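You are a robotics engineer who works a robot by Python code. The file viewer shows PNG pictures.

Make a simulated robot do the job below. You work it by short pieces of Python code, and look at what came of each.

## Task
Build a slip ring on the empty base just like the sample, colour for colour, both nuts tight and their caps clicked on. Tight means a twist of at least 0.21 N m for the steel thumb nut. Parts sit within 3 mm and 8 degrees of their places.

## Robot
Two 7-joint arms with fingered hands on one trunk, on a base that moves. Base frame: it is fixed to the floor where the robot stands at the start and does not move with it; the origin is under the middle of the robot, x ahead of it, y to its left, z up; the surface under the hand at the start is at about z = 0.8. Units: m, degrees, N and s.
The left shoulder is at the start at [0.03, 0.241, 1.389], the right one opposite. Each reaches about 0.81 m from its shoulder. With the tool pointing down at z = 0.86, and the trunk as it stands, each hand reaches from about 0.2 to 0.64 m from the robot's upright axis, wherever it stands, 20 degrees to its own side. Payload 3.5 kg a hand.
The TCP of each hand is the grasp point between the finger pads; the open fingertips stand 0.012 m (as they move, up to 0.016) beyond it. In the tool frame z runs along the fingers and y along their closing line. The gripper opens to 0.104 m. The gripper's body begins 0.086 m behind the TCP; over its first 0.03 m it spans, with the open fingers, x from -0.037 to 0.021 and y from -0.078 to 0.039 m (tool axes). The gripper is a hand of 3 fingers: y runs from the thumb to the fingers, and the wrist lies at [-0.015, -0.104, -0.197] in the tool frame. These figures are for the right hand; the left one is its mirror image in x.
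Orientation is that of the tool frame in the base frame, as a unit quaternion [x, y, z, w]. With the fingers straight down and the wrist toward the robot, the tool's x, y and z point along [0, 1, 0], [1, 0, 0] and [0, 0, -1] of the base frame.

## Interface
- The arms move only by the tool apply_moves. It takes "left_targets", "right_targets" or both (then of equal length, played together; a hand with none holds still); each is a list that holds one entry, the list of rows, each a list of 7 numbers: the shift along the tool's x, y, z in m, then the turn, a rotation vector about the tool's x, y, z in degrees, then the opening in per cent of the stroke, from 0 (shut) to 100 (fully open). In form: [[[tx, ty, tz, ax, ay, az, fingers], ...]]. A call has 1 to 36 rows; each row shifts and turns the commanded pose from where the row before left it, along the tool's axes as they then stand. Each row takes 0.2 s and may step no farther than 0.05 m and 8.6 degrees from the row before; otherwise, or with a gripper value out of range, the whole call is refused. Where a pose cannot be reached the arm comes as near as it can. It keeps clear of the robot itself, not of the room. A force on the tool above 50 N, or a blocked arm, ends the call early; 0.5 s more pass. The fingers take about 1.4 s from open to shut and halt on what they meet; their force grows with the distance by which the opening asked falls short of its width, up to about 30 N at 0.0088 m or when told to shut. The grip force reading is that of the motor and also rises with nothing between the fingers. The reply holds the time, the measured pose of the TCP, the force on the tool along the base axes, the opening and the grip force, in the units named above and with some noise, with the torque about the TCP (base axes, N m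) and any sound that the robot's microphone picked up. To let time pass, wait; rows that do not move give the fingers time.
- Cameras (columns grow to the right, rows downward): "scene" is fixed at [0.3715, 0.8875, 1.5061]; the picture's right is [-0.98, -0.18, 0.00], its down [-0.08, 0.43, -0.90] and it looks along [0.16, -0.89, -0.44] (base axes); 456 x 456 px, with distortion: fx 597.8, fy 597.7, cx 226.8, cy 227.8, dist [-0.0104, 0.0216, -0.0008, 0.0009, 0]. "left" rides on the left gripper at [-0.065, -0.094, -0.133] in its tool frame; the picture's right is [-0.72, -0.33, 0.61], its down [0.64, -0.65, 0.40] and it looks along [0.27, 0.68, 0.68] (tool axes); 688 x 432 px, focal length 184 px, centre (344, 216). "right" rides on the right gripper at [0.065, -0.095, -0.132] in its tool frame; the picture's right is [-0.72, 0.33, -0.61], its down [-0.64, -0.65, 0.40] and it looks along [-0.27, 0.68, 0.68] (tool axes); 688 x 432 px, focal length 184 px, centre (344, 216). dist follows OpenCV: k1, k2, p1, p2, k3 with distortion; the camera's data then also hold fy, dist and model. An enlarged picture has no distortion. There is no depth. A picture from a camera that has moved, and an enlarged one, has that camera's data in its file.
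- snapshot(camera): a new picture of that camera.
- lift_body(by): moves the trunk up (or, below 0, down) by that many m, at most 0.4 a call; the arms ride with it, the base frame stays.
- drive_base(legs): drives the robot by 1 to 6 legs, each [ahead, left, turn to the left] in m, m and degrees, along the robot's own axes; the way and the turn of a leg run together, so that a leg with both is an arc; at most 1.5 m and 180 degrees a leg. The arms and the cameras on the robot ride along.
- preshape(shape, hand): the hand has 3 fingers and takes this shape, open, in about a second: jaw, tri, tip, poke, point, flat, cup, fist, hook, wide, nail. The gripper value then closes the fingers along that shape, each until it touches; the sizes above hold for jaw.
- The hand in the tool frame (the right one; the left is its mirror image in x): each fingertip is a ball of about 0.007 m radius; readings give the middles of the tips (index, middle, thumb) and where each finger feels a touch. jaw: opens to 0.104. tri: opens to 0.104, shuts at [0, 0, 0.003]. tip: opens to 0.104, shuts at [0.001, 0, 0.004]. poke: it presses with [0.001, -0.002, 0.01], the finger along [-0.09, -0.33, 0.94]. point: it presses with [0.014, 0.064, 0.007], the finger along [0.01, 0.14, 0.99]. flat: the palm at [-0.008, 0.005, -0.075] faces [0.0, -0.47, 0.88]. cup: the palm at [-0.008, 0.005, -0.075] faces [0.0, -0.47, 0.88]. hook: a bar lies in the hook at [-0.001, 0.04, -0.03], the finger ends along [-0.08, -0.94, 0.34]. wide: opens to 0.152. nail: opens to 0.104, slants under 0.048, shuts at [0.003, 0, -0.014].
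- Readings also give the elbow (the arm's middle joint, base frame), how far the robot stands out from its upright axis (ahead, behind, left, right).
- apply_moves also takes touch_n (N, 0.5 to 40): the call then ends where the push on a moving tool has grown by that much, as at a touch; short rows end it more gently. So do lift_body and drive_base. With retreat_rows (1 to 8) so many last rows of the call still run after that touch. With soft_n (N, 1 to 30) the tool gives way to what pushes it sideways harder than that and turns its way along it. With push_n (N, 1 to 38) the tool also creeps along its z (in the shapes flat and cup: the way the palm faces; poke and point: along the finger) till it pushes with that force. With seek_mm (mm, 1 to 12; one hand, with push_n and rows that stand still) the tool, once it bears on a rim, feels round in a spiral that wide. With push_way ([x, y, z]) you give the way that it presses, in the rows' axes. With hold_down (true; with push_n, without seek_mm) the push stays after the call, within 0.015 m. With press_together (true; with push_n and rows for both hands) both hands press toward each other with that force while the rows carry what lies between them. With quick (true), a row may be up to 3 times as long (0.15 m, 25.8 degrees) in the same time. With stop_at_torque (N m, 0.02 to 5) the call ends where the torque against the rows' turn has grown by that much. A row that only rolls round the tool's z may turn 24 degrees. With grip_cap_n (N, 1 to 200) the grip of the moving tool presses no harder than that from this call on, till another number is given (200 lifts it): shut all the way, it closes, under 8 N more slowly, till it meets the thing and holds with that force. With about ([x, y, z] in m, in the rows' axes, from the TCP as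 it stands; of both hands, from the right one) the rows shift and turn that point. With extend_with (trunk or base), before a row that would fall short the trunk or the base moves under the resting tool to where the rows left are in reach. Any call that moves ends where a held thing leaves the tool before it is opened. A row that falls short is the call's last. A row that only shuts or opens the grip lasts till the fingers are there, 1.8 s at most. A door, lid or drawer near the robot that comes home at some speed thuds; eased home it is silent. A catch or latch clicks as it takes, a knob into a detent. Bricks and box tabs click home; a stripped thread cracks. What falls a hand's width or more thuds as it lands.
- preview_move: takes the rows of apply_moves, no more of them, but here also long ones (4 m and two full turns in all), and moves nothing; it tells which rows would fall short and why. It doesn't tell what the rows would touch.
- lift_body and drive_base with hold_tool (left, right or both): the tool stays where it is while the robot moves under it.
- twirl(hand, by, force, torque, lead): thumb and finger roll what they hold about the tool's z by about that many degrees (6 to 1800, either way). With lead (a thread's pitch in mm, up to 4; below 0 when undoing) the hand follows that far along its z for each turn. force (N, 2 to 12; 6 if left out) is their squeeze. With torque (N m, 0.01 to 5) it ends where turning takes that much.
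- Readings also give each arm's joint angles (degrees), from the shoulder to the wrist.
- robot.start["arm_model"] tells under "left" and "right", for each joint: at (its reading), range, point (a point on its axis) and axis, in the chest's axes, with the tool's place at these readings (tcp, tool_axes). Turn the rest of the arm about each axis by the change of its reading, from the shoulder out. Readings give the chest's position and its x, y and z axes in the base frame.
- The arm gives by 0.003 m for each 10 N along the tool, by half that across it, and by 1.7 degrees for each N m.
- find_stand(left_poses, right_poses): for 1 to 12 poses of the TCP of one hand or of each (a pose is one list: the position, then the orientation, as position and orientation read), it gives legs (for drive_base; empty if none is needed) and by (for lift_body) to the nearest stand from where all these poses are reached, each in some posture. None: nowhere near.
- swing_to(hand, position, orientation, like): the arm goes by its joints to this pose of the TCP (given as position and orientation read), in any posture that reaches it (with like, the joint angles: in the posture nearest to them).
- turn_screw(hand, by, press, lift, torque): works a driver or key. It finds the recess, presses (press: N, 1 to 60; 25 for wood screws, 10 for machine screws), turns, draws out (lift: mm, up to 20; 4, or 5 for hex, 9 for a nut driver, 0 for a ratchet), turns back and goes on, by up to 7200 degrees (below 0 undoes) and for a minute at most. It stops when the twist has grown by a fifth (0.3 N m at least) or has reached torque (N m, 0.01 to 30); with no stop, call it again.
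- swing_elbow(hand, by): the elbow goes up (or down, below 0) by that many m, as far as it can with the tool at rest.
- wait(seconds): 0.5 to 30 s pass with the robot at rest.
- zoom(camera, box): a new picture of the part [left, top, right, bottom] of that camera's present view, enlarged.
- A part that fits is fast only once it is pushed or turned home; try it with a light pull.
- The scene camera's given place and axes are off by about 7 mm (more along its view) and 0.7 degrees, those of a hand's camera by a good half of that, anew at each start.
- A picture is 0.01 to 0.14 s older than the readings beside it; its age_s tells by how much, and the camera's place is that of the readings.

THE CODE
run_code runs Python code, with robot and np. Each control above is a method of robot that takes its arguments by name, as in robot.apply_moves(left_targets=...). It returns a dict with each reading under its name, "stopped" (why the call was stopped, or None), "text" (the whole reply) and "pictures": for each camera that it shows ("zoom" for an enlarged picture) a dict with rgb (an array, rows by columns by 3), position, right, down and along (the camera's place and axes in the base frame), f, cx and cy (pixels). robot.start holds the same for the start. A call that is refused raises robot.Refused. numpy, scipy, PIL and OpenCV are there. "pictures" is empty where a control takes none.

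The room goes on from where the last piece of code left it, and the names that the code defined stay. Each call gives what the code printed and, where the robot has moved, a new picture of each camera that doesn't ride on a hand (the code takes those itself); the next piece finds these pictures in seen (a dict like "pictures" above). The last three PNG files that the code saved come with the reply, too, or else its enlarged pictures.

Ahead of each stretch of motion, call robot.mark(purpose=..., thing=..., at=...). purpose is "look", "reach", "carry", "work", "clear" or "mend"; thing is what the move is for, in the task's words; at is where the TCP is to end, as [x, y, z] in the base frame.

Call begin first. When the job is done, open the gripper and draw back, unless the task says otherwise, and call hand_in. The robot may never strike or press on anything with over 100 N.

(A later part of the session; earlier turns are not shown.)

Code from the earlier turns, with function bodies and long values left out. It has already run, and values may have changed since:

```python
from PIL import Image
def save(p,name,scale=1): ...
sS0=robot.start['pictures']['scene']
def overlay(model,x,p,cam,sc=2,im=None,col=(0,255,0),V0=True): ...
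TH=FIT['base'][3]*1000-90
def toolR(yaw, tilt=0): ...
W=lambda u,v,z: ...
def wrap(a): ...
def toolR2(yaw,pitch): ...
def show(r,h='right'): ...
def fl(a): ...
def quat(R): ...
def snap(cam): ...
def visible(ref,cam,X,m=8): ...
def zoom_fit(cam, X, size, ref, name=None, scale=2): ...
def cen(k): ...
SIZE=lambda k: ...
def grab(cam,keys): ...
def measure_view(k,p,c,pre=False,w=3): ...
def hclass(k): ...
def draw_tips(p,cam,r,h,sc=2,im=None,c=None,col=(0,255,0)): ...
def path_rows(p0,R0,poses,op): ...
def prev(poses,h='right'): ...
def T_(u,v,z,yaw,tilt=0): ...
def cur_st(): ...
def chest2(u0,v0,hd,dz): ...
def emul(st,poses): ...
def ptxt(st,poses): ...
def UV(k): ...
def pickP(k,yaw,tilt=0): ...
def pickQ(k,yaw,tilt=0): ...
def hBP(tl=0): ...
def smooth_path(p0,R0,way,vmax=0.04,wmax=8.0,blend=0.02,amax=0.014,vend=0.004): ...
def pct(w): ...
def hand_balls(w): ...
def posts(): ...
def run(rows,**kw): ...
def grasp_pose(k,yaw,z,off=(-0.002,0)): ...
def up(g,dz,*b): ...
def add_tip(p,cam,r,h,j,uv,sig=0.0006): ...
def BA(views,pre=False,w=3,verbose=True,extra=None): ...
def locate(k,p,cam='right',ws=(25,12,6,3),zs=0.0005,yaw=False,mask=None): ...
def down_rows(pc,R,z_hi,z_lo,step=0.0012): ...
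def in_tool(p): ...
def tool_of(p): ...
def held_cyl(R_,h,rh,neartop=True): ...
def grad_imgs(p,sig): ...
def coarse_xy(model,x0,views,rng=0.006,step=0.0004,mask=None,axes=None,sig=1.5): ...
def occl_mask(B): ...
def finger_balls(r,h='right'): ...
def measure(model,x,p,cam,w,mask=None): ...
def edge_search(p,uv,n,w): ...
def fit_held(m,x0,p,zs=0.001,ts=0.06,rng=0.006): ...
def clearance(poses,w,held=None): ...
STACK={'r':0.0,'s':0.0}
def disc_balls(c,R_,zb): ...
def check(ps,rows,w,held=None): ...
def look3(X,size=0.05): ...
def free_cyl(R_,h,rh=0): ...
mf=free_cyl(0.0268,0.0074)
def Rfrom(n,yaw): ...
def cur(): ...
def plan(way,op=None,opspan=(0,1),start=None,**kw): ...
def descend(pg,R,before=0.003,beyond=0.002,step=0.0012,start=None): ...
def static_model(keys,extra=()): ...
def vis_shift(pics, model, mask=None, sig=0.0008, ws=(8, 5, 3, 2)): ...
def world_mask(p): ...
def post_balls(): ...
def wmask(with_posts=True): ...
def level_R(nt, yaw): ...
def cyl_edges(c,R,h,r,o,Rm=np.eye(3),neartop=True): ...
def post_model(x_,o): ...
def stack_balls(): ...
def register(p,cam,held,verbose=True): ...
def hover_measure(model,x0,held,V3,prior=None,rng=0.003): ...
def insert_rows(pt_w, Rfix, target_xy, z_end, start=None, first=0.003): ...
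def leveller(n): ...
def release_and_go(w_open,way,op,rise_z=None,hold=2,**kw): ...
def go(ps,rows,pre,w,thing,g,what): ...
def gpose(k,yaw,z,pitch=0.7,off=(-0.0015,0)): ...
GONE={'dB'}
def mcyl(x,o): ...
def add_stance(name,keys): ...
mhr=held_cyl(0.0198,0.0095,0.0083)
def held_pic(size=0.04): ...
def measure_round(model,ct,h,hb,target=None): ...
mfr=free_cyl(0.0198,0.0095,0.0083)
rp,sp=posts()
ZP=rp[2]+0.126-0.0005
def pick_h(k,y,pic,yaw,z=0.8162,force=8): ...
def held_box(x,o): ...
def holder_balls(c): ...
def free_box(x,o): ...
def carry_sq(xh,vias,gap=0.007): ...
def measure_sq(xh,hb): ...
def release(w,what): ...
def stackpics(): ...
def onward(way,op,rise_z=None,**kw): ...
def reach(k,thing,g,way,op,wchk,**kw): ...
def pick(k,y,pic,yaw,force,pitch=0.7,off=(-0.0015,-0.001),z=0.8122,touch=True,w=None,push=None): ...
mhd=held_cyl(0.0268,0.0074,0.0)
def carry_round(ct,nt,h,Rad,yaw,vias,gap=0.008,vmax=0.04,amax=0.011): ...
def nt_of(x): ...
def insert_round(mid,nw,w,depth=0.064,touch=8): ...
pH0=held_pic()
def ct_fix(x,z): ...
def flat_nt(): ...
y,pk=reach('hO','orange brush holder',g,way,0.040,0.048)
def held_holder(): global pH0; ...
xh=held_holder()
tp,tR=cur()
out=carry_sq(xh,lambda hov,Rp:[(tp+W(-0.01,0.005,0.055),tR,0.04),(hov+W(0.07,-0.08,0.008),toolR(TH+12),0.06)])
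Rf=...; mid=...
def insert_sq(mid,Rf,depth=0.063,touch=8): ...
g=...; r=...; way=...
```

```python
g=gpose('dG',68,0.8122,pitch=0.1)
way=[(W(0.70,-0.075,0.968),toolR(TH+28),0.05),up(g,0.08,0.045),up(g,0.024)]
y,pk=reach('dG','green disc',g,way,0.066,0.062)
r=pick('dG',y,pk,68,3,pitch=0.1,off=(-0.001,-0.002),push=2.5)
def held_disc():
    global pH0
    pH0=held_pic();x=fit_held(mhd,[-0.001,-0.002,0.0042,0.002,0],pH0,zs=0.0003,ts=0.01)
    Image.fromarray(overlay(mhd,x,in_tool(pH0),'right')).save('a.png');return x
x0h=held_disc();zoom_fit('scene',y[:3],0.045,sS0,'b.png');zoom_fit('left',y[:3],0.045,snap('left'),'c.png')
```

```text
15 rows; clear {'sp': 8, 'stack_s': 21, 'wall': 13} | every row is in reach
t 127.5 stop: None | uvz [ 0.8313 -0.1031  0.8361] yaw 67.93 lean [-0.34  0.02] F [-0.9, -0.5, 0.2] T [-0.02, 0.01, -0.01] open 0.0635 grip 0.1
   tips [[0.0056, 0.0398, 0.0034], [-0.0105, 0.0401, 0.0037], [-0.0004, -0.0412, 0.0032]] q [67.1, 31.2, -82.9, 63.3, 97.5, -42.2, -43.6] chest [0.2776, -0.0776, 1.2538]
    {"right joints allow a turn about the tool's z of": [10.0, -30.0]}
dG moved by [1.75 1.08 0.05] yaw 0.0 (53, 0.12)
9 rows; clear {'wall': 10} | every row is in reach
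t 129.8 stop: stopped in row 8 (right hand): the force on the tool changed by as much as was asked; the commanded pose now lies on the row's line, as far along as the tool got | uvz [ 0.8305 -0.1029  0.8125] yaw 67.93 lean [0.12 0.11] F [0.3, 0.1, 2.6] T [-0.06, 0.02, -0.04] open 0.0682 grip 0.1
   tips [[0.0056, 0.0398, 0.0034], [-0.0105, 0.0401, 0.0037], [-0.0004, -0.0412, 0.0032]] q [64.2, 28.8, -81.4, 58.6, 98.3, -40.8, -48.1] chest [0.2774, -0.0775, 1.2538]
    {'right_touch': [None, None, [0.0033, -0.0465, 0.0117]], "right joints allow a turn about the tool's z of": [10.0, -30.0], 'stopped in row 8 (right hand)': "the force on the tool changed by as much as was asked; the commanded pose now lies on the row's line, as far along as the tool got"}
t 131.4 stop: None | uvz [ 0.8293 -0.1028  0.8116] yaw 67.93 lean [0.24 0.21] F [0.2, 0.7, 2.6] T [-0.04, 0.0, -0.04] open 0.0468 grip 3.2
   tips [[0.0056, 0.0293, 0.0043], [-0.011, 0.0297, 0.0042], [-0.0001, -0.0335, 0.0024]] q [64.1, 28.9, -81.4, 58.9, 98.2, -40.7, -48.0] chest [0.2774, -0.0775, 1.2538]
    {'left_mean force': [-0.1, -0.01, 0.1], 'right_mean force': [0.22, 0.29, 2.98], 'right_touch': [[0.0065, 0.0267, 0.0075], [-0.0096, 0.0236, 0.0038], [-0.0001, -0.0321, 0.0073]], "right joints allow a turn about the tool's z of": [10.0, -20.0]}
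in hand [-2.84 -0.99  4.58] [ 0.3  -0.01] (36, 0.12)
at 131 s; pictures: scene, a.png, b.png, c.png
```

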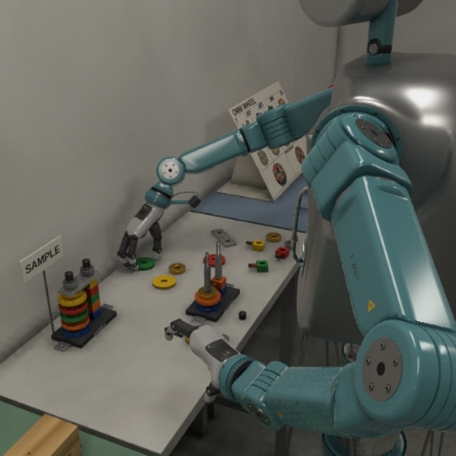

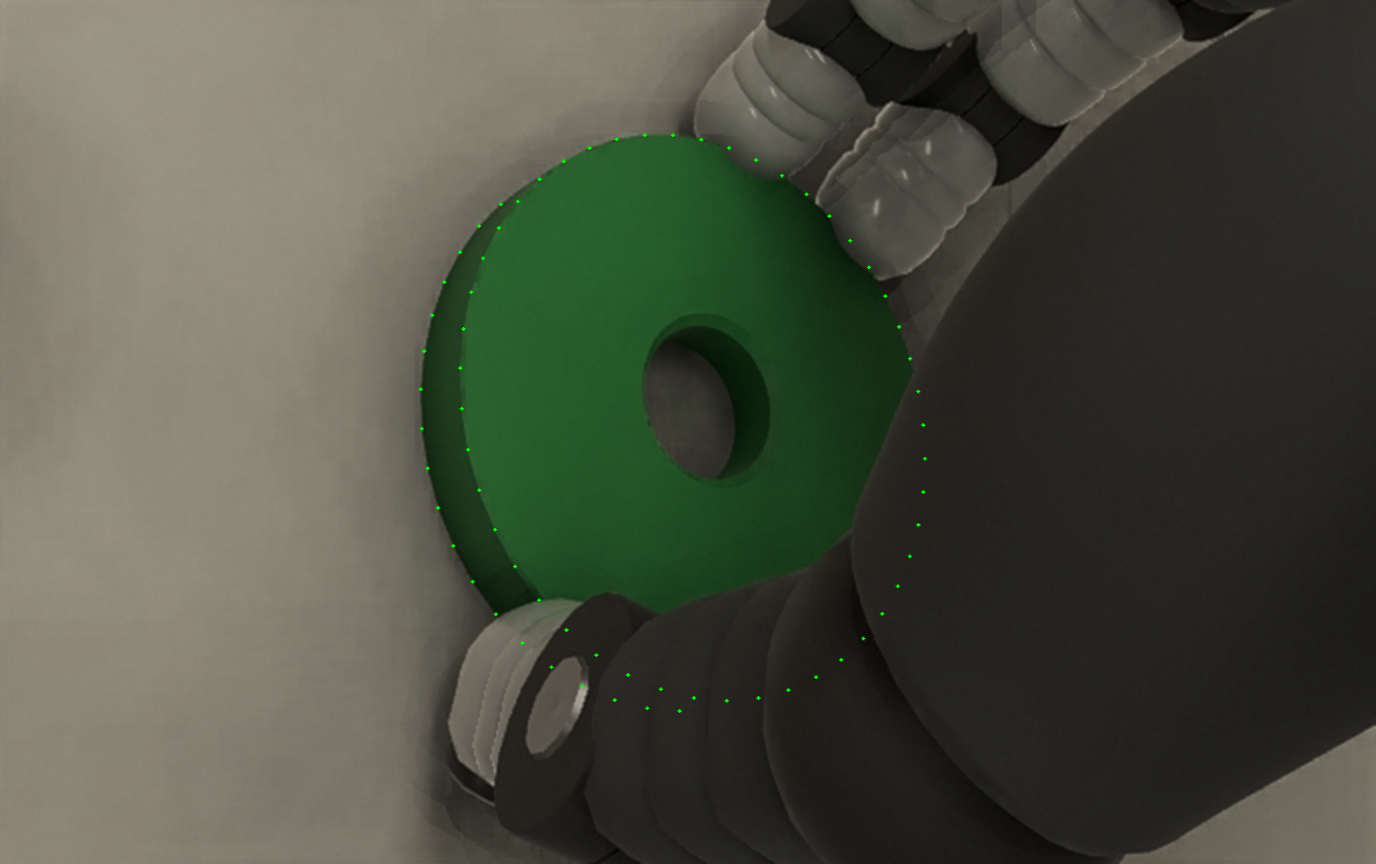

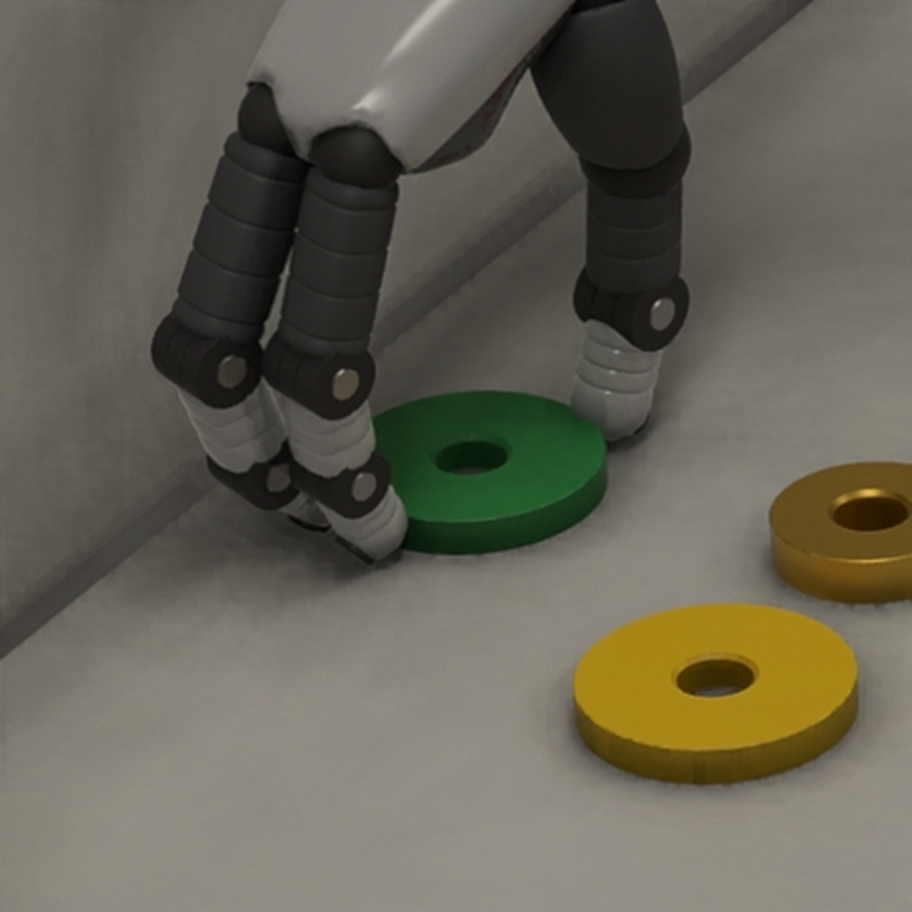

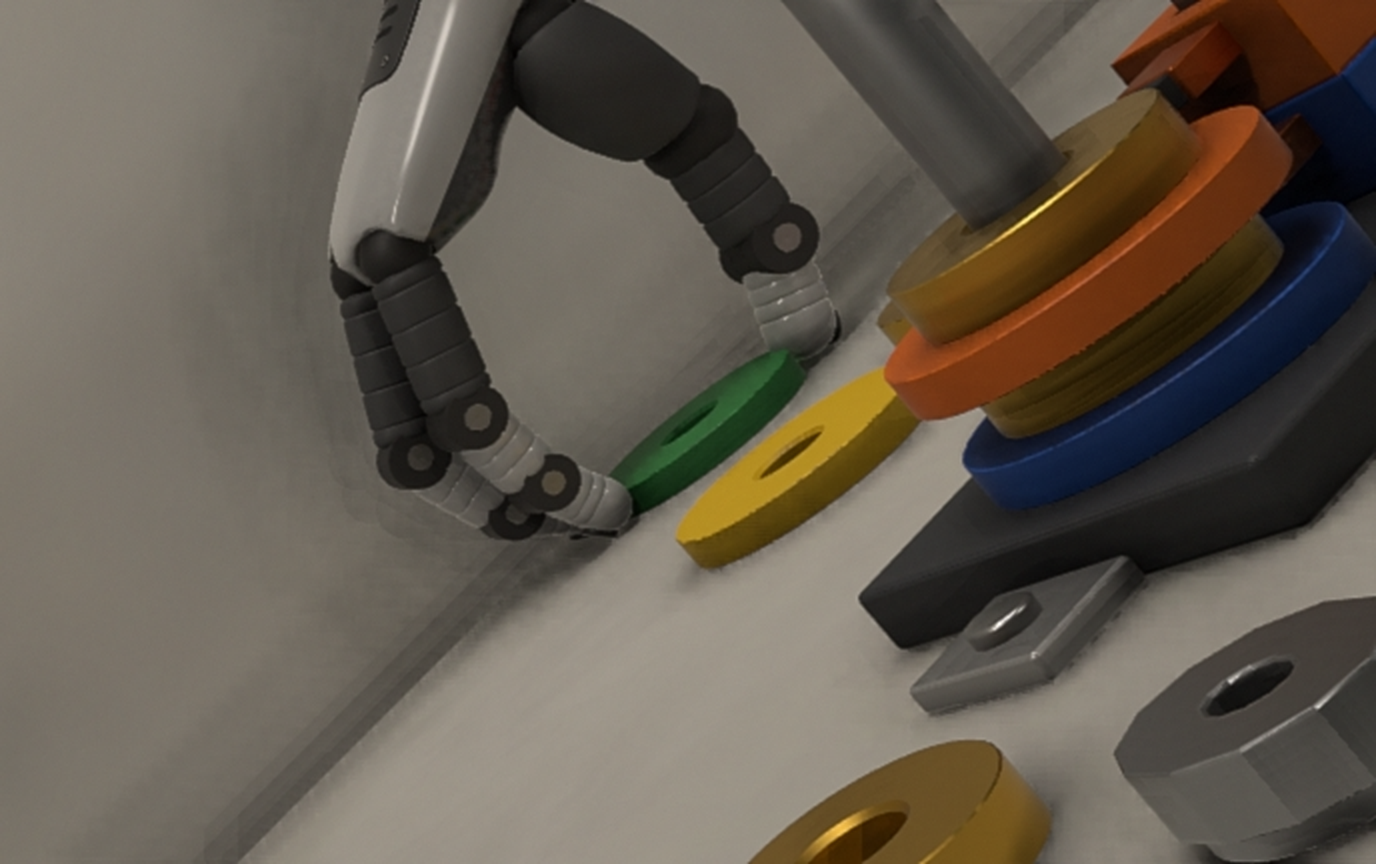

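```python
ct=x0h[:3].copy();tp,tR=cur()
robot.mark(purpose='carry',thing='green disc',at=fl(rp+[0,0,0.065]))
out=carry_round(ct,flat_nt(),0.008,0.027,22,lambda hov,Rp:[(tp+W(-0.004,0.002,0.04),tR,0.03),(hov+W(0.075,-0.02,0.008),toolR2(TH+32,0.2),0.05)],vmax=0.026,amax=0.005)
if out and not out[0]['stopped']:
    r,hb=out;mid,nw=measure_round(mf,ct,0.008,hb)
```

```text
18 rows; clear {'rp': 9, 'sp': 21, 'wall': 16} | every row is in reach
t 135.3 stop: None | uvz [0.6065 0.0051 0.9568] yaw 22.14 lean [ 0.41 -0.46] F [-0.4, 0.3, -0.8] T [-0.02, -0.03, 0.02] open 0.0464 grip 3.1
   tips [[0.0056, 0.0293, 0.0043], [-0.011, 0.0297, 0.0042], [-0.0001, -0.0335, 0.0024]] q [66.4, 23.5, -87.4, 132.8, 26.2, -98.7, 82.7] chest [0.2777, -0.0776, 1.2535]
    {'right_touch': [[0.0054, 0.024, 0.005], [-0.0091, 0.0239, 0.0049], [-0.0023, -0.0277, 0.0048]], "right joints allow a turn about the tool's z of": [20.0, -250.0]}
aim [0.6061 0.0069 0.9579]
 reg scene [0.06 0.04 0.5 ] (164, 0.24)
 reg left [ 0.36 -0.47  0.31] (165, 0.42)
 reg right [-0.84  0.66  1.6 ] (134, 0.39)
 fit (148, 0.96)
offset uv mm [ 0.19 -2.14  9.64] tilt [-0.32 -0.45] in tool [-0.0033 -0.0012  0.0059]
at 135 s; pictures: scene, a.png
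```

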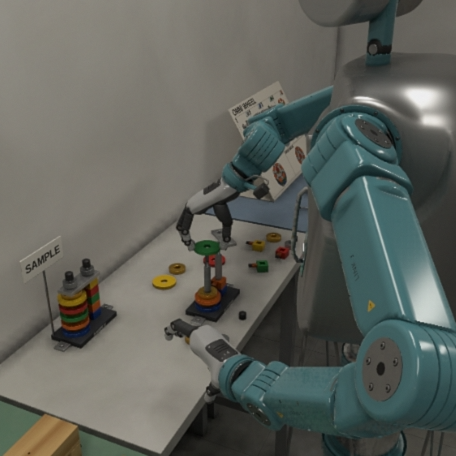

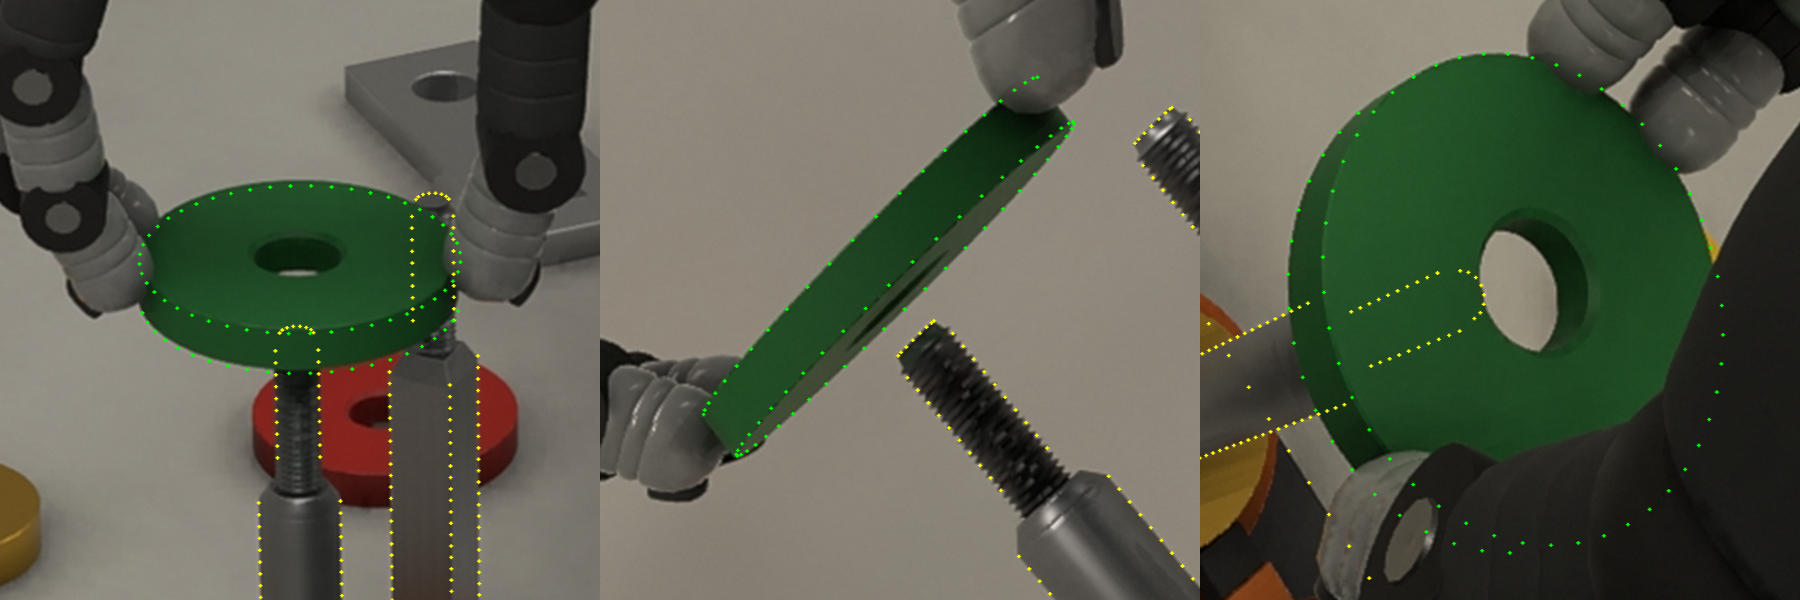

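```python
r=insert_round(mid,nw,0.05)
if r and not r['stopped']:
    r=release(0.062,'green disc');STACK['r']=0.044;GONE.add('dG');stackpics()
    g=gpose('rD',22,0.8122,pitch=0.3)
    way=[(W(0.68,-0.04,0.968),toolR(TH+22),0.045),up(g,0.08,0.04),up(g,0.024)]
    ps,rows=onward(way,0.052);check(ps,rows,0.06);print(clearance([g],0.052))
```

```text
18 rows; clear {'rp': 9, 'sp': 28, 'stack': 14} | every row is in reach
t 138.2 stop: stopped in row 12 (right hand): the held thing left the tool; the commanded pose is now the measured one | uvz [0.6065 0.01   0.9097] yaw 22.14 lean [ 0.   -0.51] F [2.2, 0.1, -0.6] T [0.04, 0.04, 0.02] open 0.0406 grip 3.5
   tips [[0.0063, 0.026, 0.0041], [-0.0113, 0.0267, 0.0042], [0.0001, -0.0281, 0.0019]] q [62.5, 23.5, -92.3, 127.5, 19.9, -92.8, 83.0] chest [0.277, -0.0773, 1.2537]
    {'right_touch': [[0.0037, 0.0208, 0.0053], [-0.0098, 0.0221, 0.0058], None], "right joints allow a turn about the tool's z of": [80.0, -250.0], 'stopped in row 12 (right hand)': 'the held thing left the tool; the commanded pose is now the measured one'}
at 138 s; pictures: scene
```

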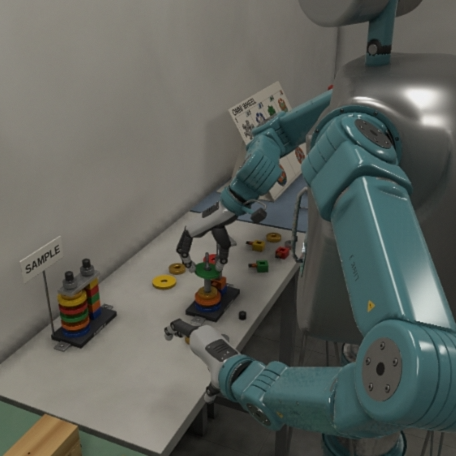

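```python
V3=look3(np.r_[rp[:2],ZP-0.035],0.055)
for (p,c),n in zip(V3,'abc'): save(p,n+'.png',2)
```

```text
at 140 s; pictures: a.png, b.png, c.png
```

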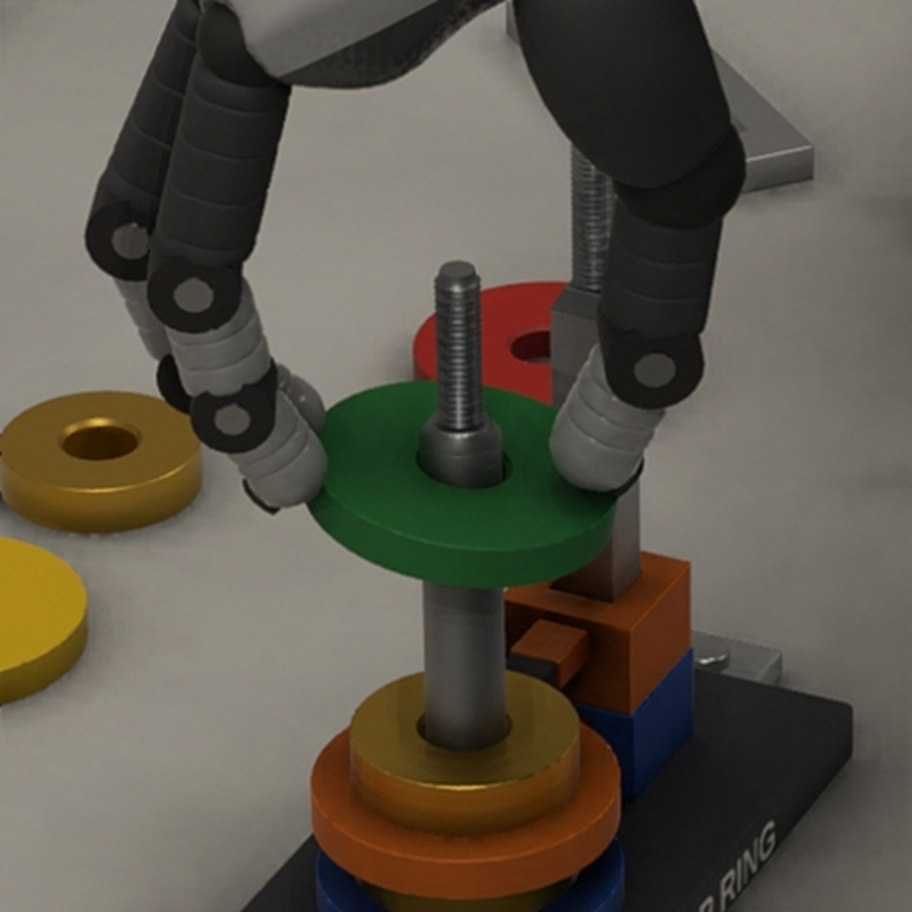

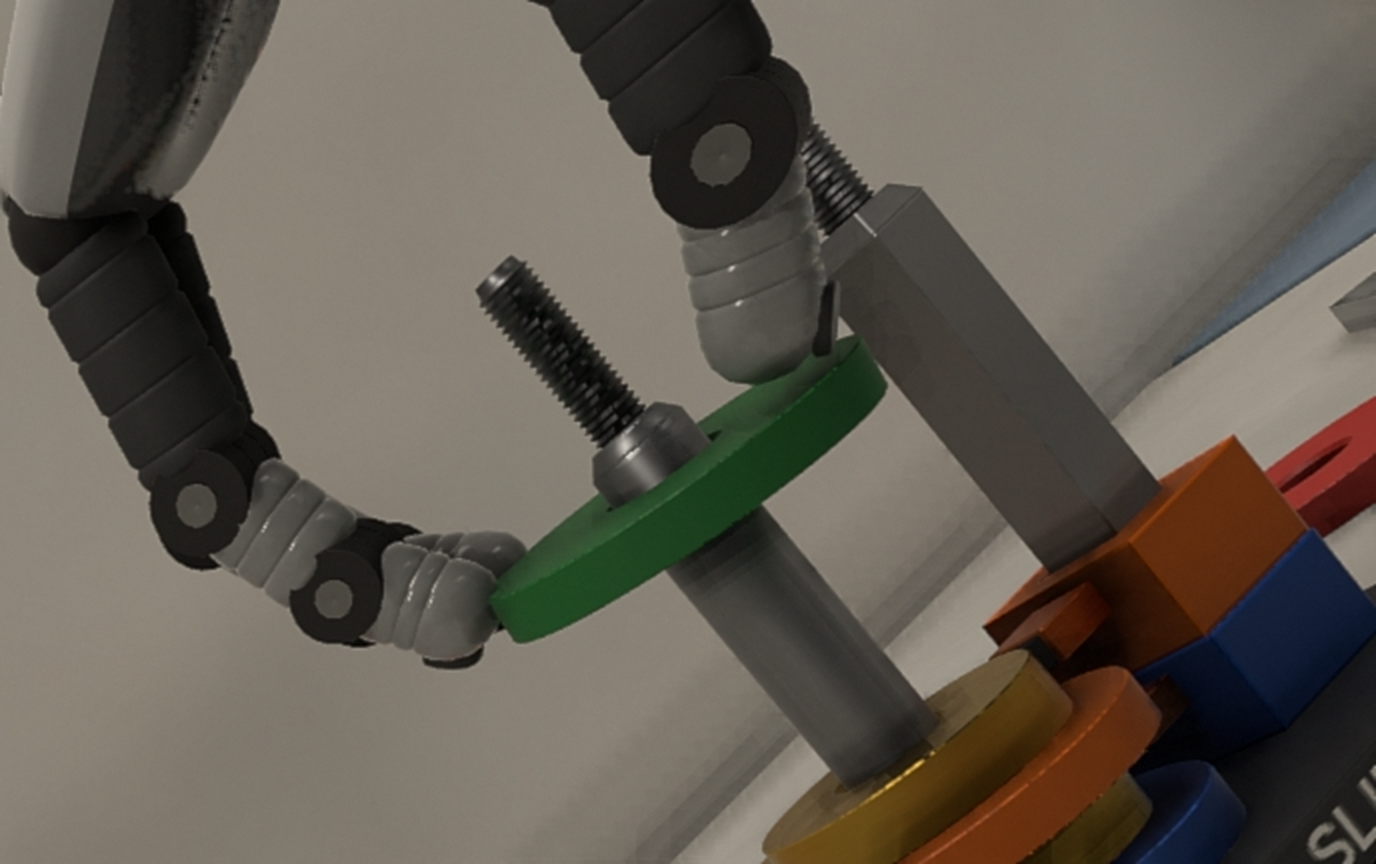

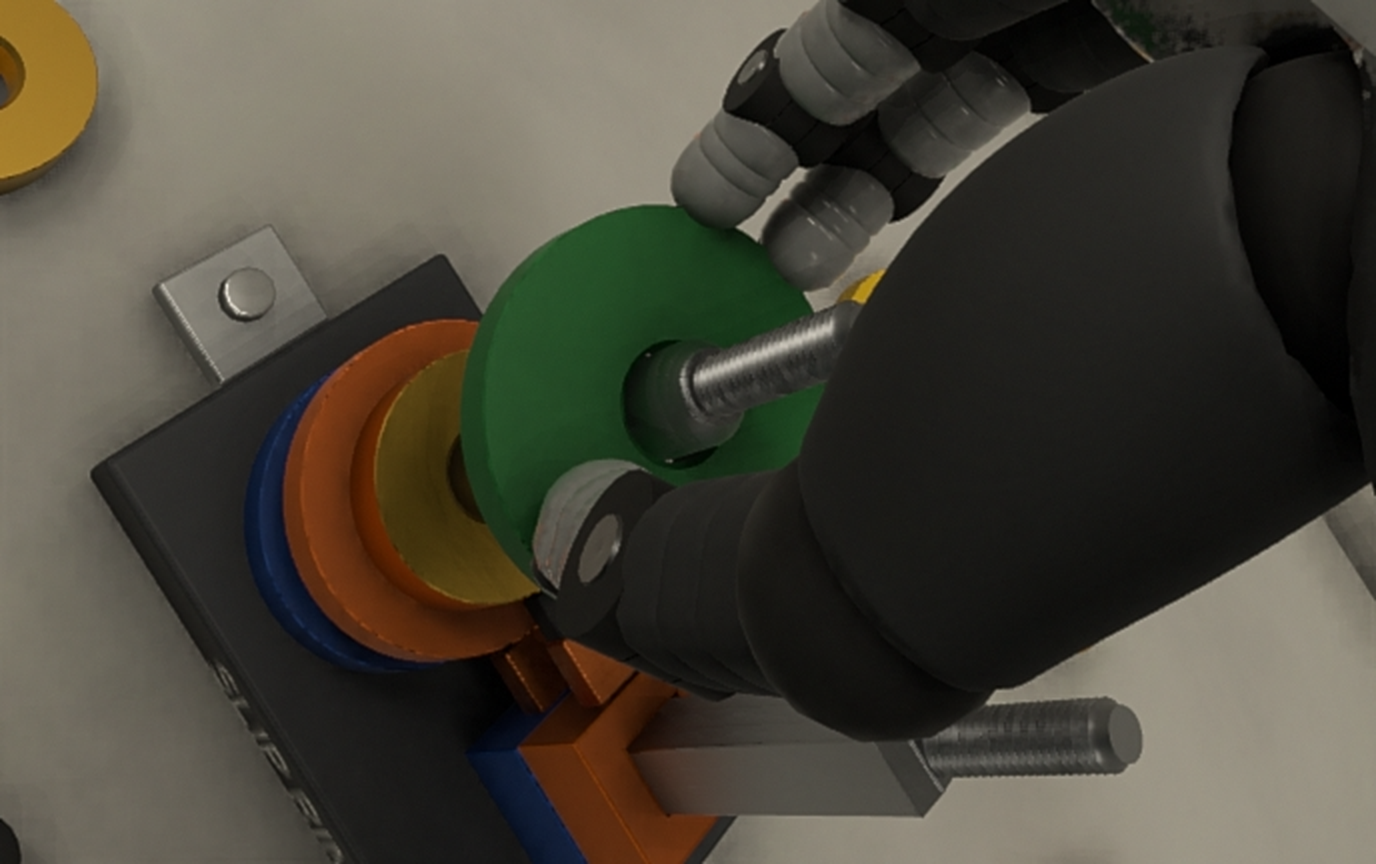

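```python
r=release(0.062,'green disc');STACK['r']=0.044;GONE.add('dG');stackpics()
g=gpose('rD',22,0.8122,pitch=0.3)
way=[(W(0.68,-0.04,0.968),toolR(TH+22),0.045),up(g,0.08,0.04),up(g,0.024)]
ps,rows=onward(way,0.052);check(ps,rows,0.06);print(clearance([g],0.052))
```

```text
t 143.4 stop: None | uvz [0.6063 0.0101 0.9101] yaw 22.14 lean [ 0.   -0.51] F [-0.3, -0.5, -0.7] T [0.02, 0.02, 0.0] open 0.0605 grip 0.2
   tips [[0.0059, 0.0375, 0.0038], [-0.0118, 0.0379, 0.0037], [-0.0001, -0.0381, 0.0032]] q [62.5, 23.5, -92.3, 127.6, 19.9, -92.9, 83.0] chest [0.2766, -0.0773, 1.2537]
    {'left_mean force': [0.34, 0.37, -0.25], 'right_mean force': [0.98, 0.21, 0.05], "right joints allow a turn about the tool's z of": [80.0, -250.0]}
11 rows; clear {'rp': 15, 'sp': 19} | every row is in reach
{'sp': 21}
at 143 s; pictures: scene, a.png, b.png
```

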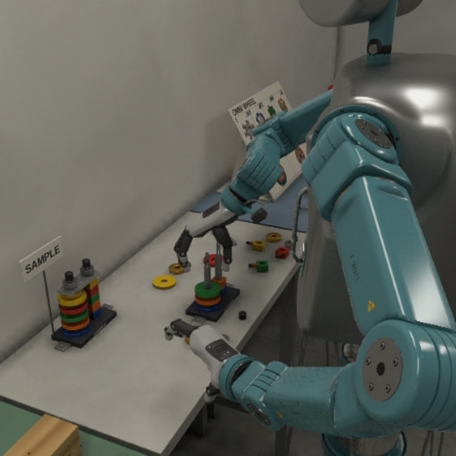

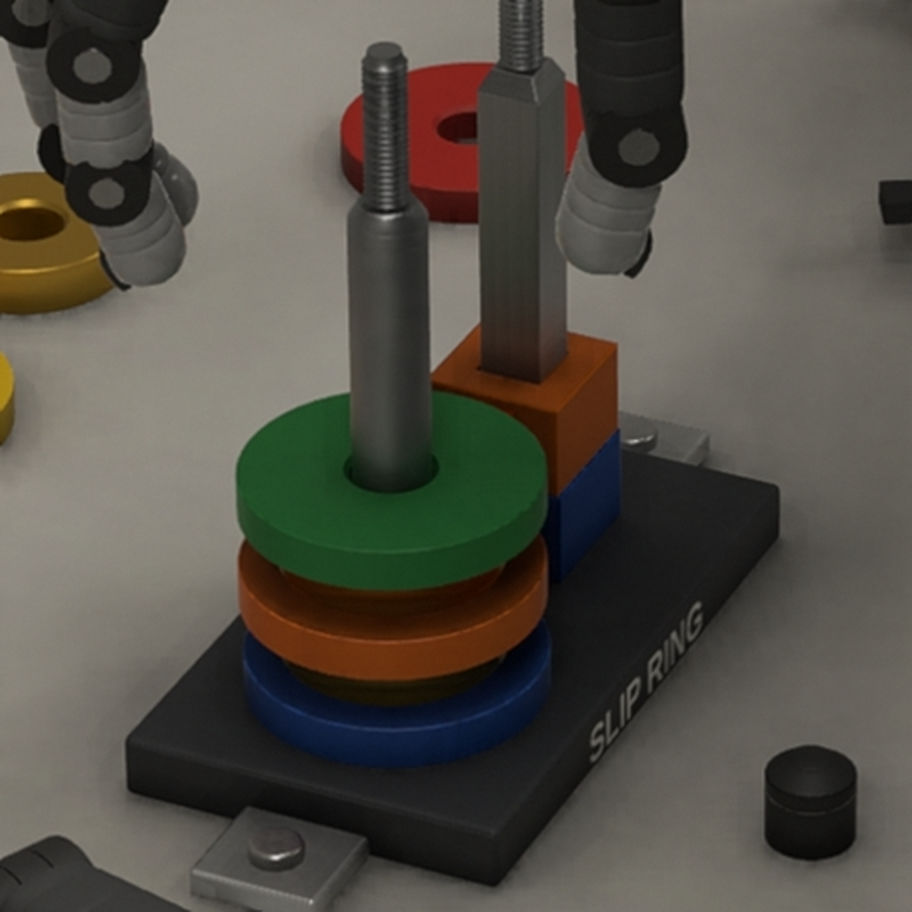

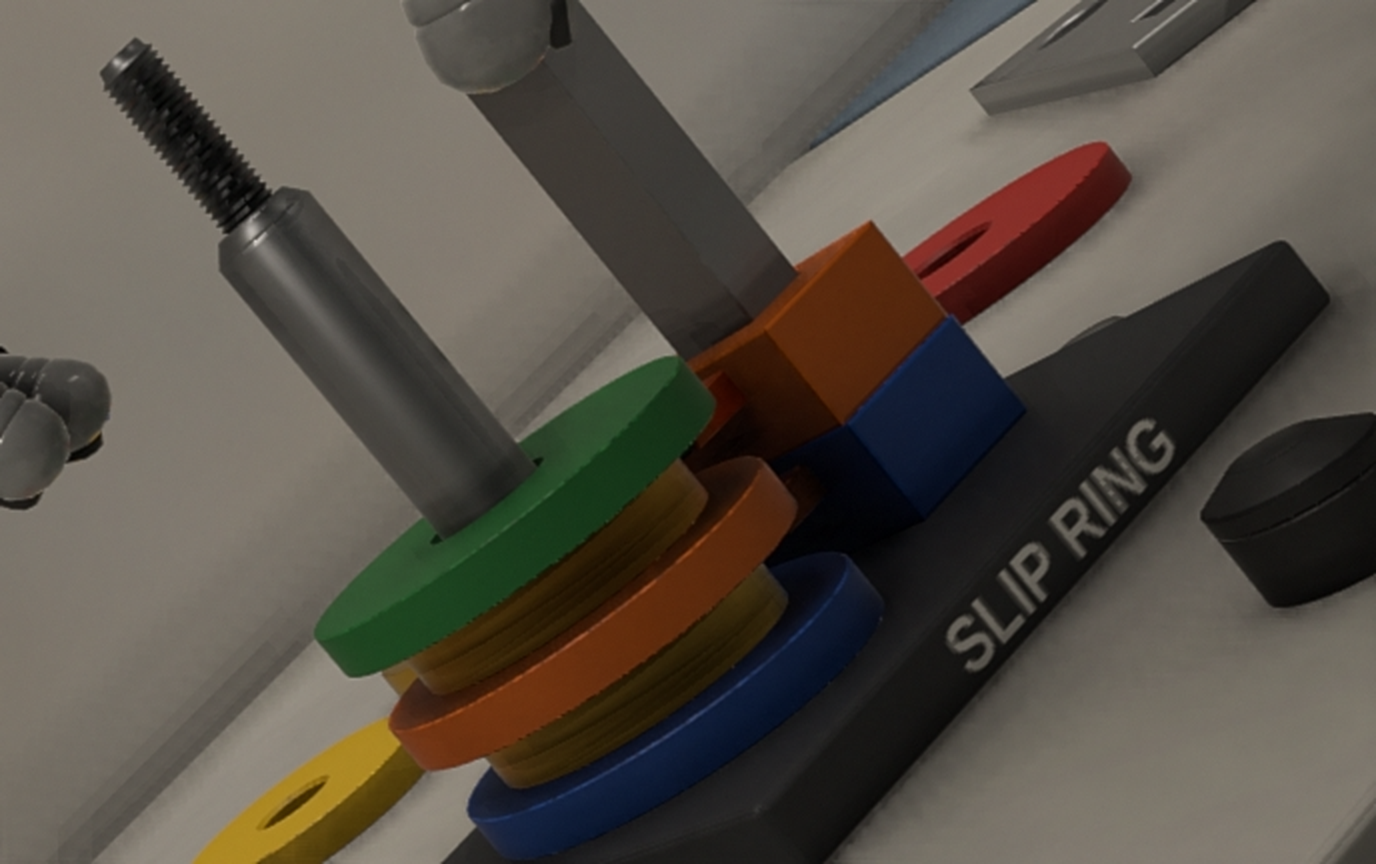

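```python
y,pk=reach('rD','brass ring',g,way,0.052,0.06)
r=pick('rD',y,pk,22,6,pitch=0.2,off=(-0.0015,-0.001))
def held_ring():
    global pH0
    pH0=held_pic();x=fit_held(mhr,[-0.002,-0.002,0.0023,0.004,0],pH0,zs=0.0003,ts=0.01)
    Image.fromarray(overlay(mhr,x,in_tool(pH0),'right')).save('b.png');return x
def grip_ok(r,lo,hi):
    t=r.get('right_touch') or [None]*3
    return r['stopped'] is None and all(a is not None for a in t) and lo<r['right_opening']<hi
if r and grip_ok(r,0.028,0.037):
    x0h=held_ring();ct=ct_fix(x0h,0.0022);tp,tR=cur()
    robot.mark(purpose='carry',thing='brass ring',at=fl(rp+[0,0,0.062]))
    out=carry_round(ct,flat_nt(),0.010,0.02,22,lambda hov,Rp:[(tp+W(-0.003,0.003,0.06),tR,0.045),(hov+W(0.06,-0.035,0.012),Rp,0.045)],vmax=0.035,amax=0.008)
    if out and not out[0]['stopped']:
        r,hb=out;mid,nw=measure_round(mfr,ct,0.010,hb)
```

```text
11 rows; clear {'rp': 15, 'sp': 19} | every row is in reach
t 146.1 stop: None | uvz [ 0.7451 -0.1119  0.835 ] yaw 22.22 lean [0.2  0.15] F [-0.7, -0.2, 0.4] T [0.0, -0.02, -0.01] open 0.052 grip 0.1
   tips [[0.006, 0.0321, 0.0044], [-0.0111, 0.0336, 0.004], [0.0002, -0.0334, 0.003]] q [58.6, 43.7, -86.1, 105.6, 24.9, -54.8, 62.2] chest [0.2767, -0.0773, 1.2536]
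    {"right joints allow a turn about the tool's z of": [140.0, -40.0]}
rD moved by [ 0.45 -0.08  0.21] yaw 0.0 (77, 0.26)
9 rows; clear {'sp': 21} | every row is in reach
t 148.7 stop: stopped in row 9 (right hand): the force on the tool changed by as much as was asked; the commanded pose now lies on the row's line, as far along as the tool got | uvz [ 0.7483 -0.1133  0.8126] yaw 21.73 lean [0.31 0.1 ] F [0.8, 0.4, 0.3] T [0.03, -0.05, -0.01] open 0.0519 grip 0.0
   tips [[0.006, 0.0321, 0.0044], [-0.0111, 0.0336, 0.004], [0.0002, -0.0334, 0.003]] q [56.2, 41.9, -86.1, 101.3, 22.5, -52.2, 62.7] chest [0.2767, -0.0773, 1.2536]
    {'right_touch': [None, [-0.0079, 0.0324, 0.012], None], "right joints allow a turn about the tool's z of": [160.0, -30.0], 'stopped in row 9 (right hand)': "the force on the tool changed by as much as was asked; the commanded pose now lies on the row's line, as far along as the tool got"}
t 149.8 stop: None | uvz [ 0.7485 -0.1134  0.8127] yaw 21.73 lean [0.31 0.1 ] F [0.0, 0.2, 1.6] T [0.0, 0.05, -0.03] open 0.0331 grip 5.7
   tips [[0.0061, 0.0223, 0.0041], [-0.0112, 0.0212, 0.0036], [0.0, -0.0281, 0.0031]] q [56.2, 41.9, -86.1, 101.3, 22.5, -52.2, 62.7] chest [0.2767, -0.0773, 1.2536]
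    {'left_mean force': [0.25, -0.13, 0.03], 'right_mean force': [0.05, -0.03, 0.94], 'right_touch': [[0.0049, 0.0177, 0.0054], [-0.0098, 0.0153, 0.0046], [0.0001, -0.0245, 0.0048]], "right joints allow a turn about the tool's z of": [160.0, -30.0]}
in hand [-0.45 -2.65  1.99] [1.13 0.94] (56, 0.41)
13 rows; clear {'rp': 8, 'sp': 21} | every row is in reach
t 153.0 stop: None | uvz [0.6051 0.004  0.9571] yaw 22.14 lean [0.2  0.15] F [-0.1, -0.1, -1.8] T [0.01, 0.0, 0.0] open 0.0334 grip 5.9
   tips [[0.0061, 0.0223, 0.0041], [-0.0111, 0.0212, 0.0033], [0.0002, -0.0275, 0.0029]] q [64.3, 24.1, -85.5, 133.3, 25.3, -99.0, 80.9] chest [0.2768, -0.0774, 1.2534]
    {'right_touch': [[0.0043, 0.0174, 0.0038], [-0.0098, 0.0175, 0.0024], [-0.001, -0.0208, 0.0024]], "right joints allow a turn about the tool's z of": [20.0, -250.0]}
aim [0.6084 0.0053 0.9575]
 reg scene [0.07 0.02 0.29] (165, 0.24)
 reg left [ 0.44 -0.49  0.3 ] (165, 0.51)
 reg right [0.24 0.52 2.73] (166, 0.4)
 fit (195, 0.62)
offset uv mm [-1.16 -2.38 11.35] tilt [-0.55  0.87] in tool [-0.0017 -0.0017  0.0036]
at 153 s; pictures: scene, b.png, a.png
```

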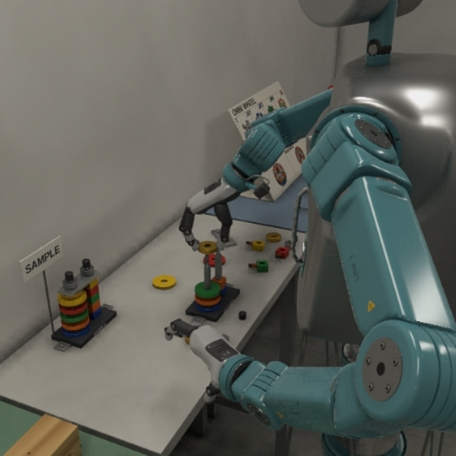

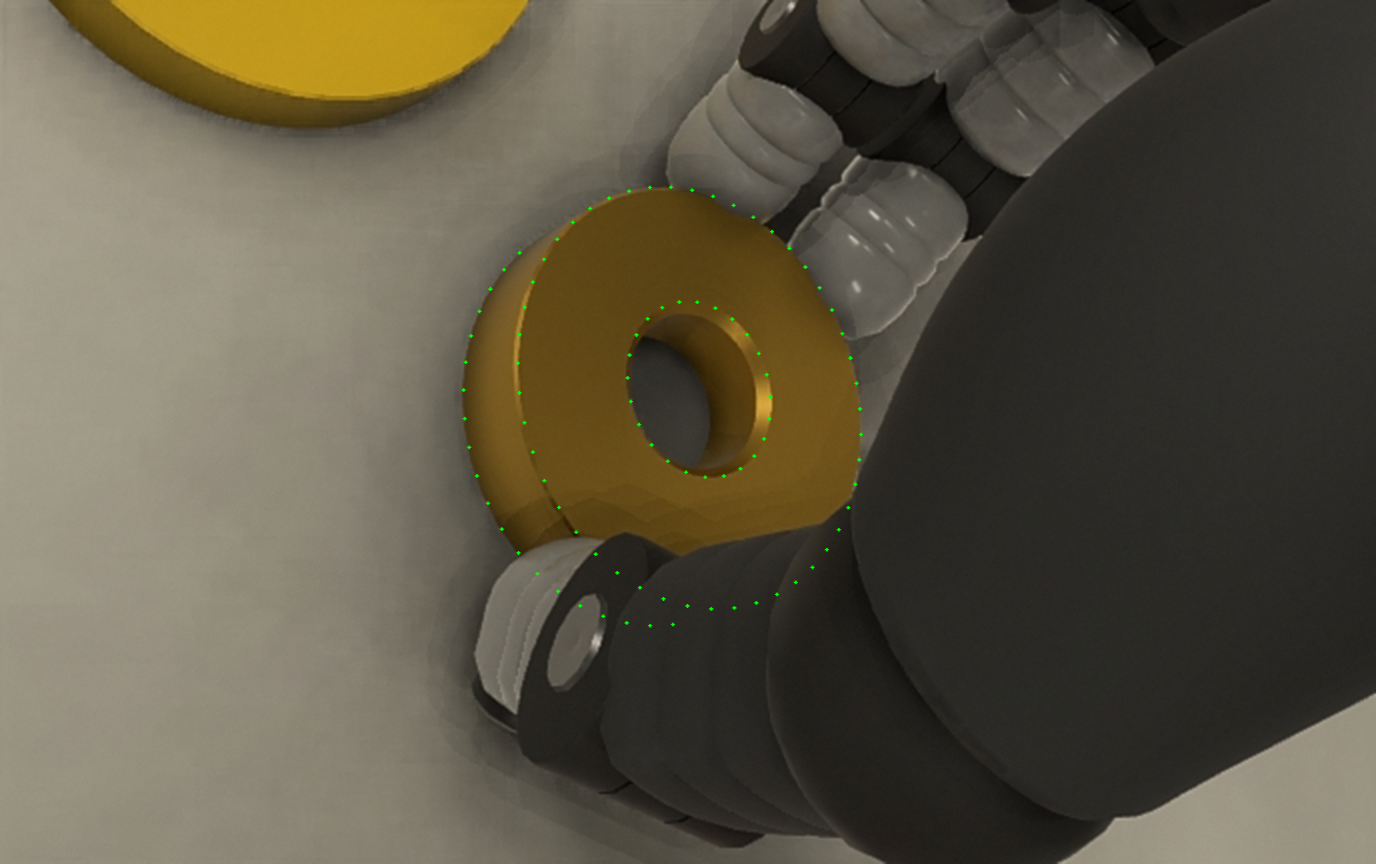

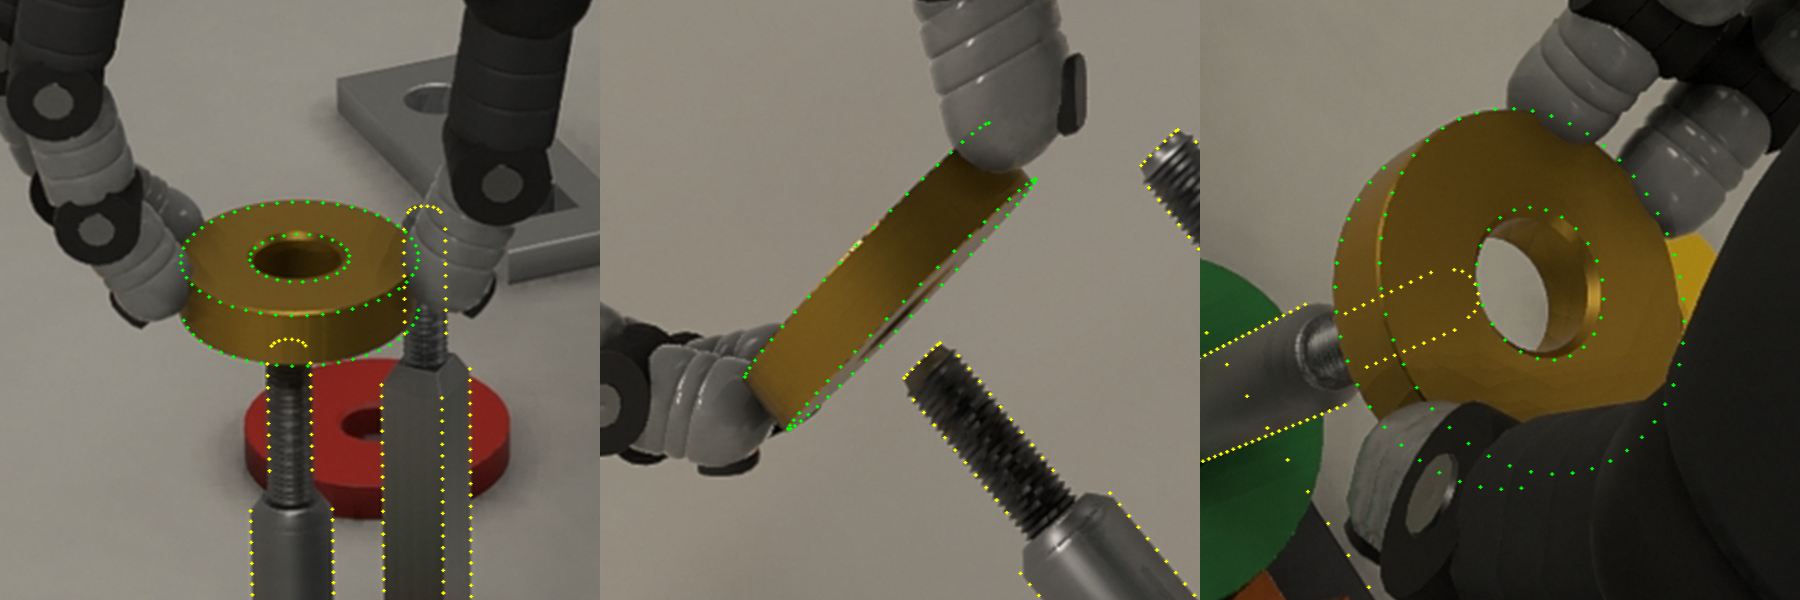

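```python
import inspect
r=insert_round(mid,nw,0.034)
print(r['stopped'])
if r['stopped'] is None:
    release(0.048,'brass ring');STACK['r']=0.054;stackpics()
```

```text
18 rows; clear {'rp': 8, 'sp': 24, 'stack': 5} | every row is in reach
t 156.9 stop: None | uvz [0.6071 0.0072 0.8738] yaw 22.3 lean [-0.05  0.92] F [-2.4, -0.2, -0.7] T [-0.01, 0.02, -0.02] open 0.0312 grip 6.5
   tips [[0.0062, 0.021, 0.0045], [-0.0108, 0.0222, 0.0035], [0.0002, -0.0275, 0.0029]] q [57.6, 25.6, -93.7, 124.0, 13.8, -86.6, 82.3] chest [0.2775, -0.0768, 1.2526]
    {'right_touch': [[0.0039, 0.017, 0.0042], [-0.0094, 0.0163, 0.0038], [-0.0013, -0.0227, 0.0029]], "right joints allow a turn about the tool's z of": [40.0, -70.0]}
None
t 158.1 stop: None | uvz [0.6096 0.0076 0.873 ] yaw 22.3 lean [-0.05  0.92] F [-0.1, -0.5, 0.1] T [0.0, 0.0, 0.0] open 0.0469 grip 0.1
   tips [[0.0061, 0.0312, 0.004], [-0.0112, 0.0311, 0.0041], [0.0003, -0.0316, 0.0031]] q [57.5, 25.7, -93.8, 123.9, 13.6, -86.4, 82.3] chest [0.2778, -0.0769, 1.2526]
    {'left_mean force': [0.23, -0.01, -0.29], 'right_mean force': [-0.83, -0.08, 0.11], "right joints allow a turn about the tool's z of": [40.0, -70.0]}
at 158 s; pictures: scene, a.png, b.png
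```

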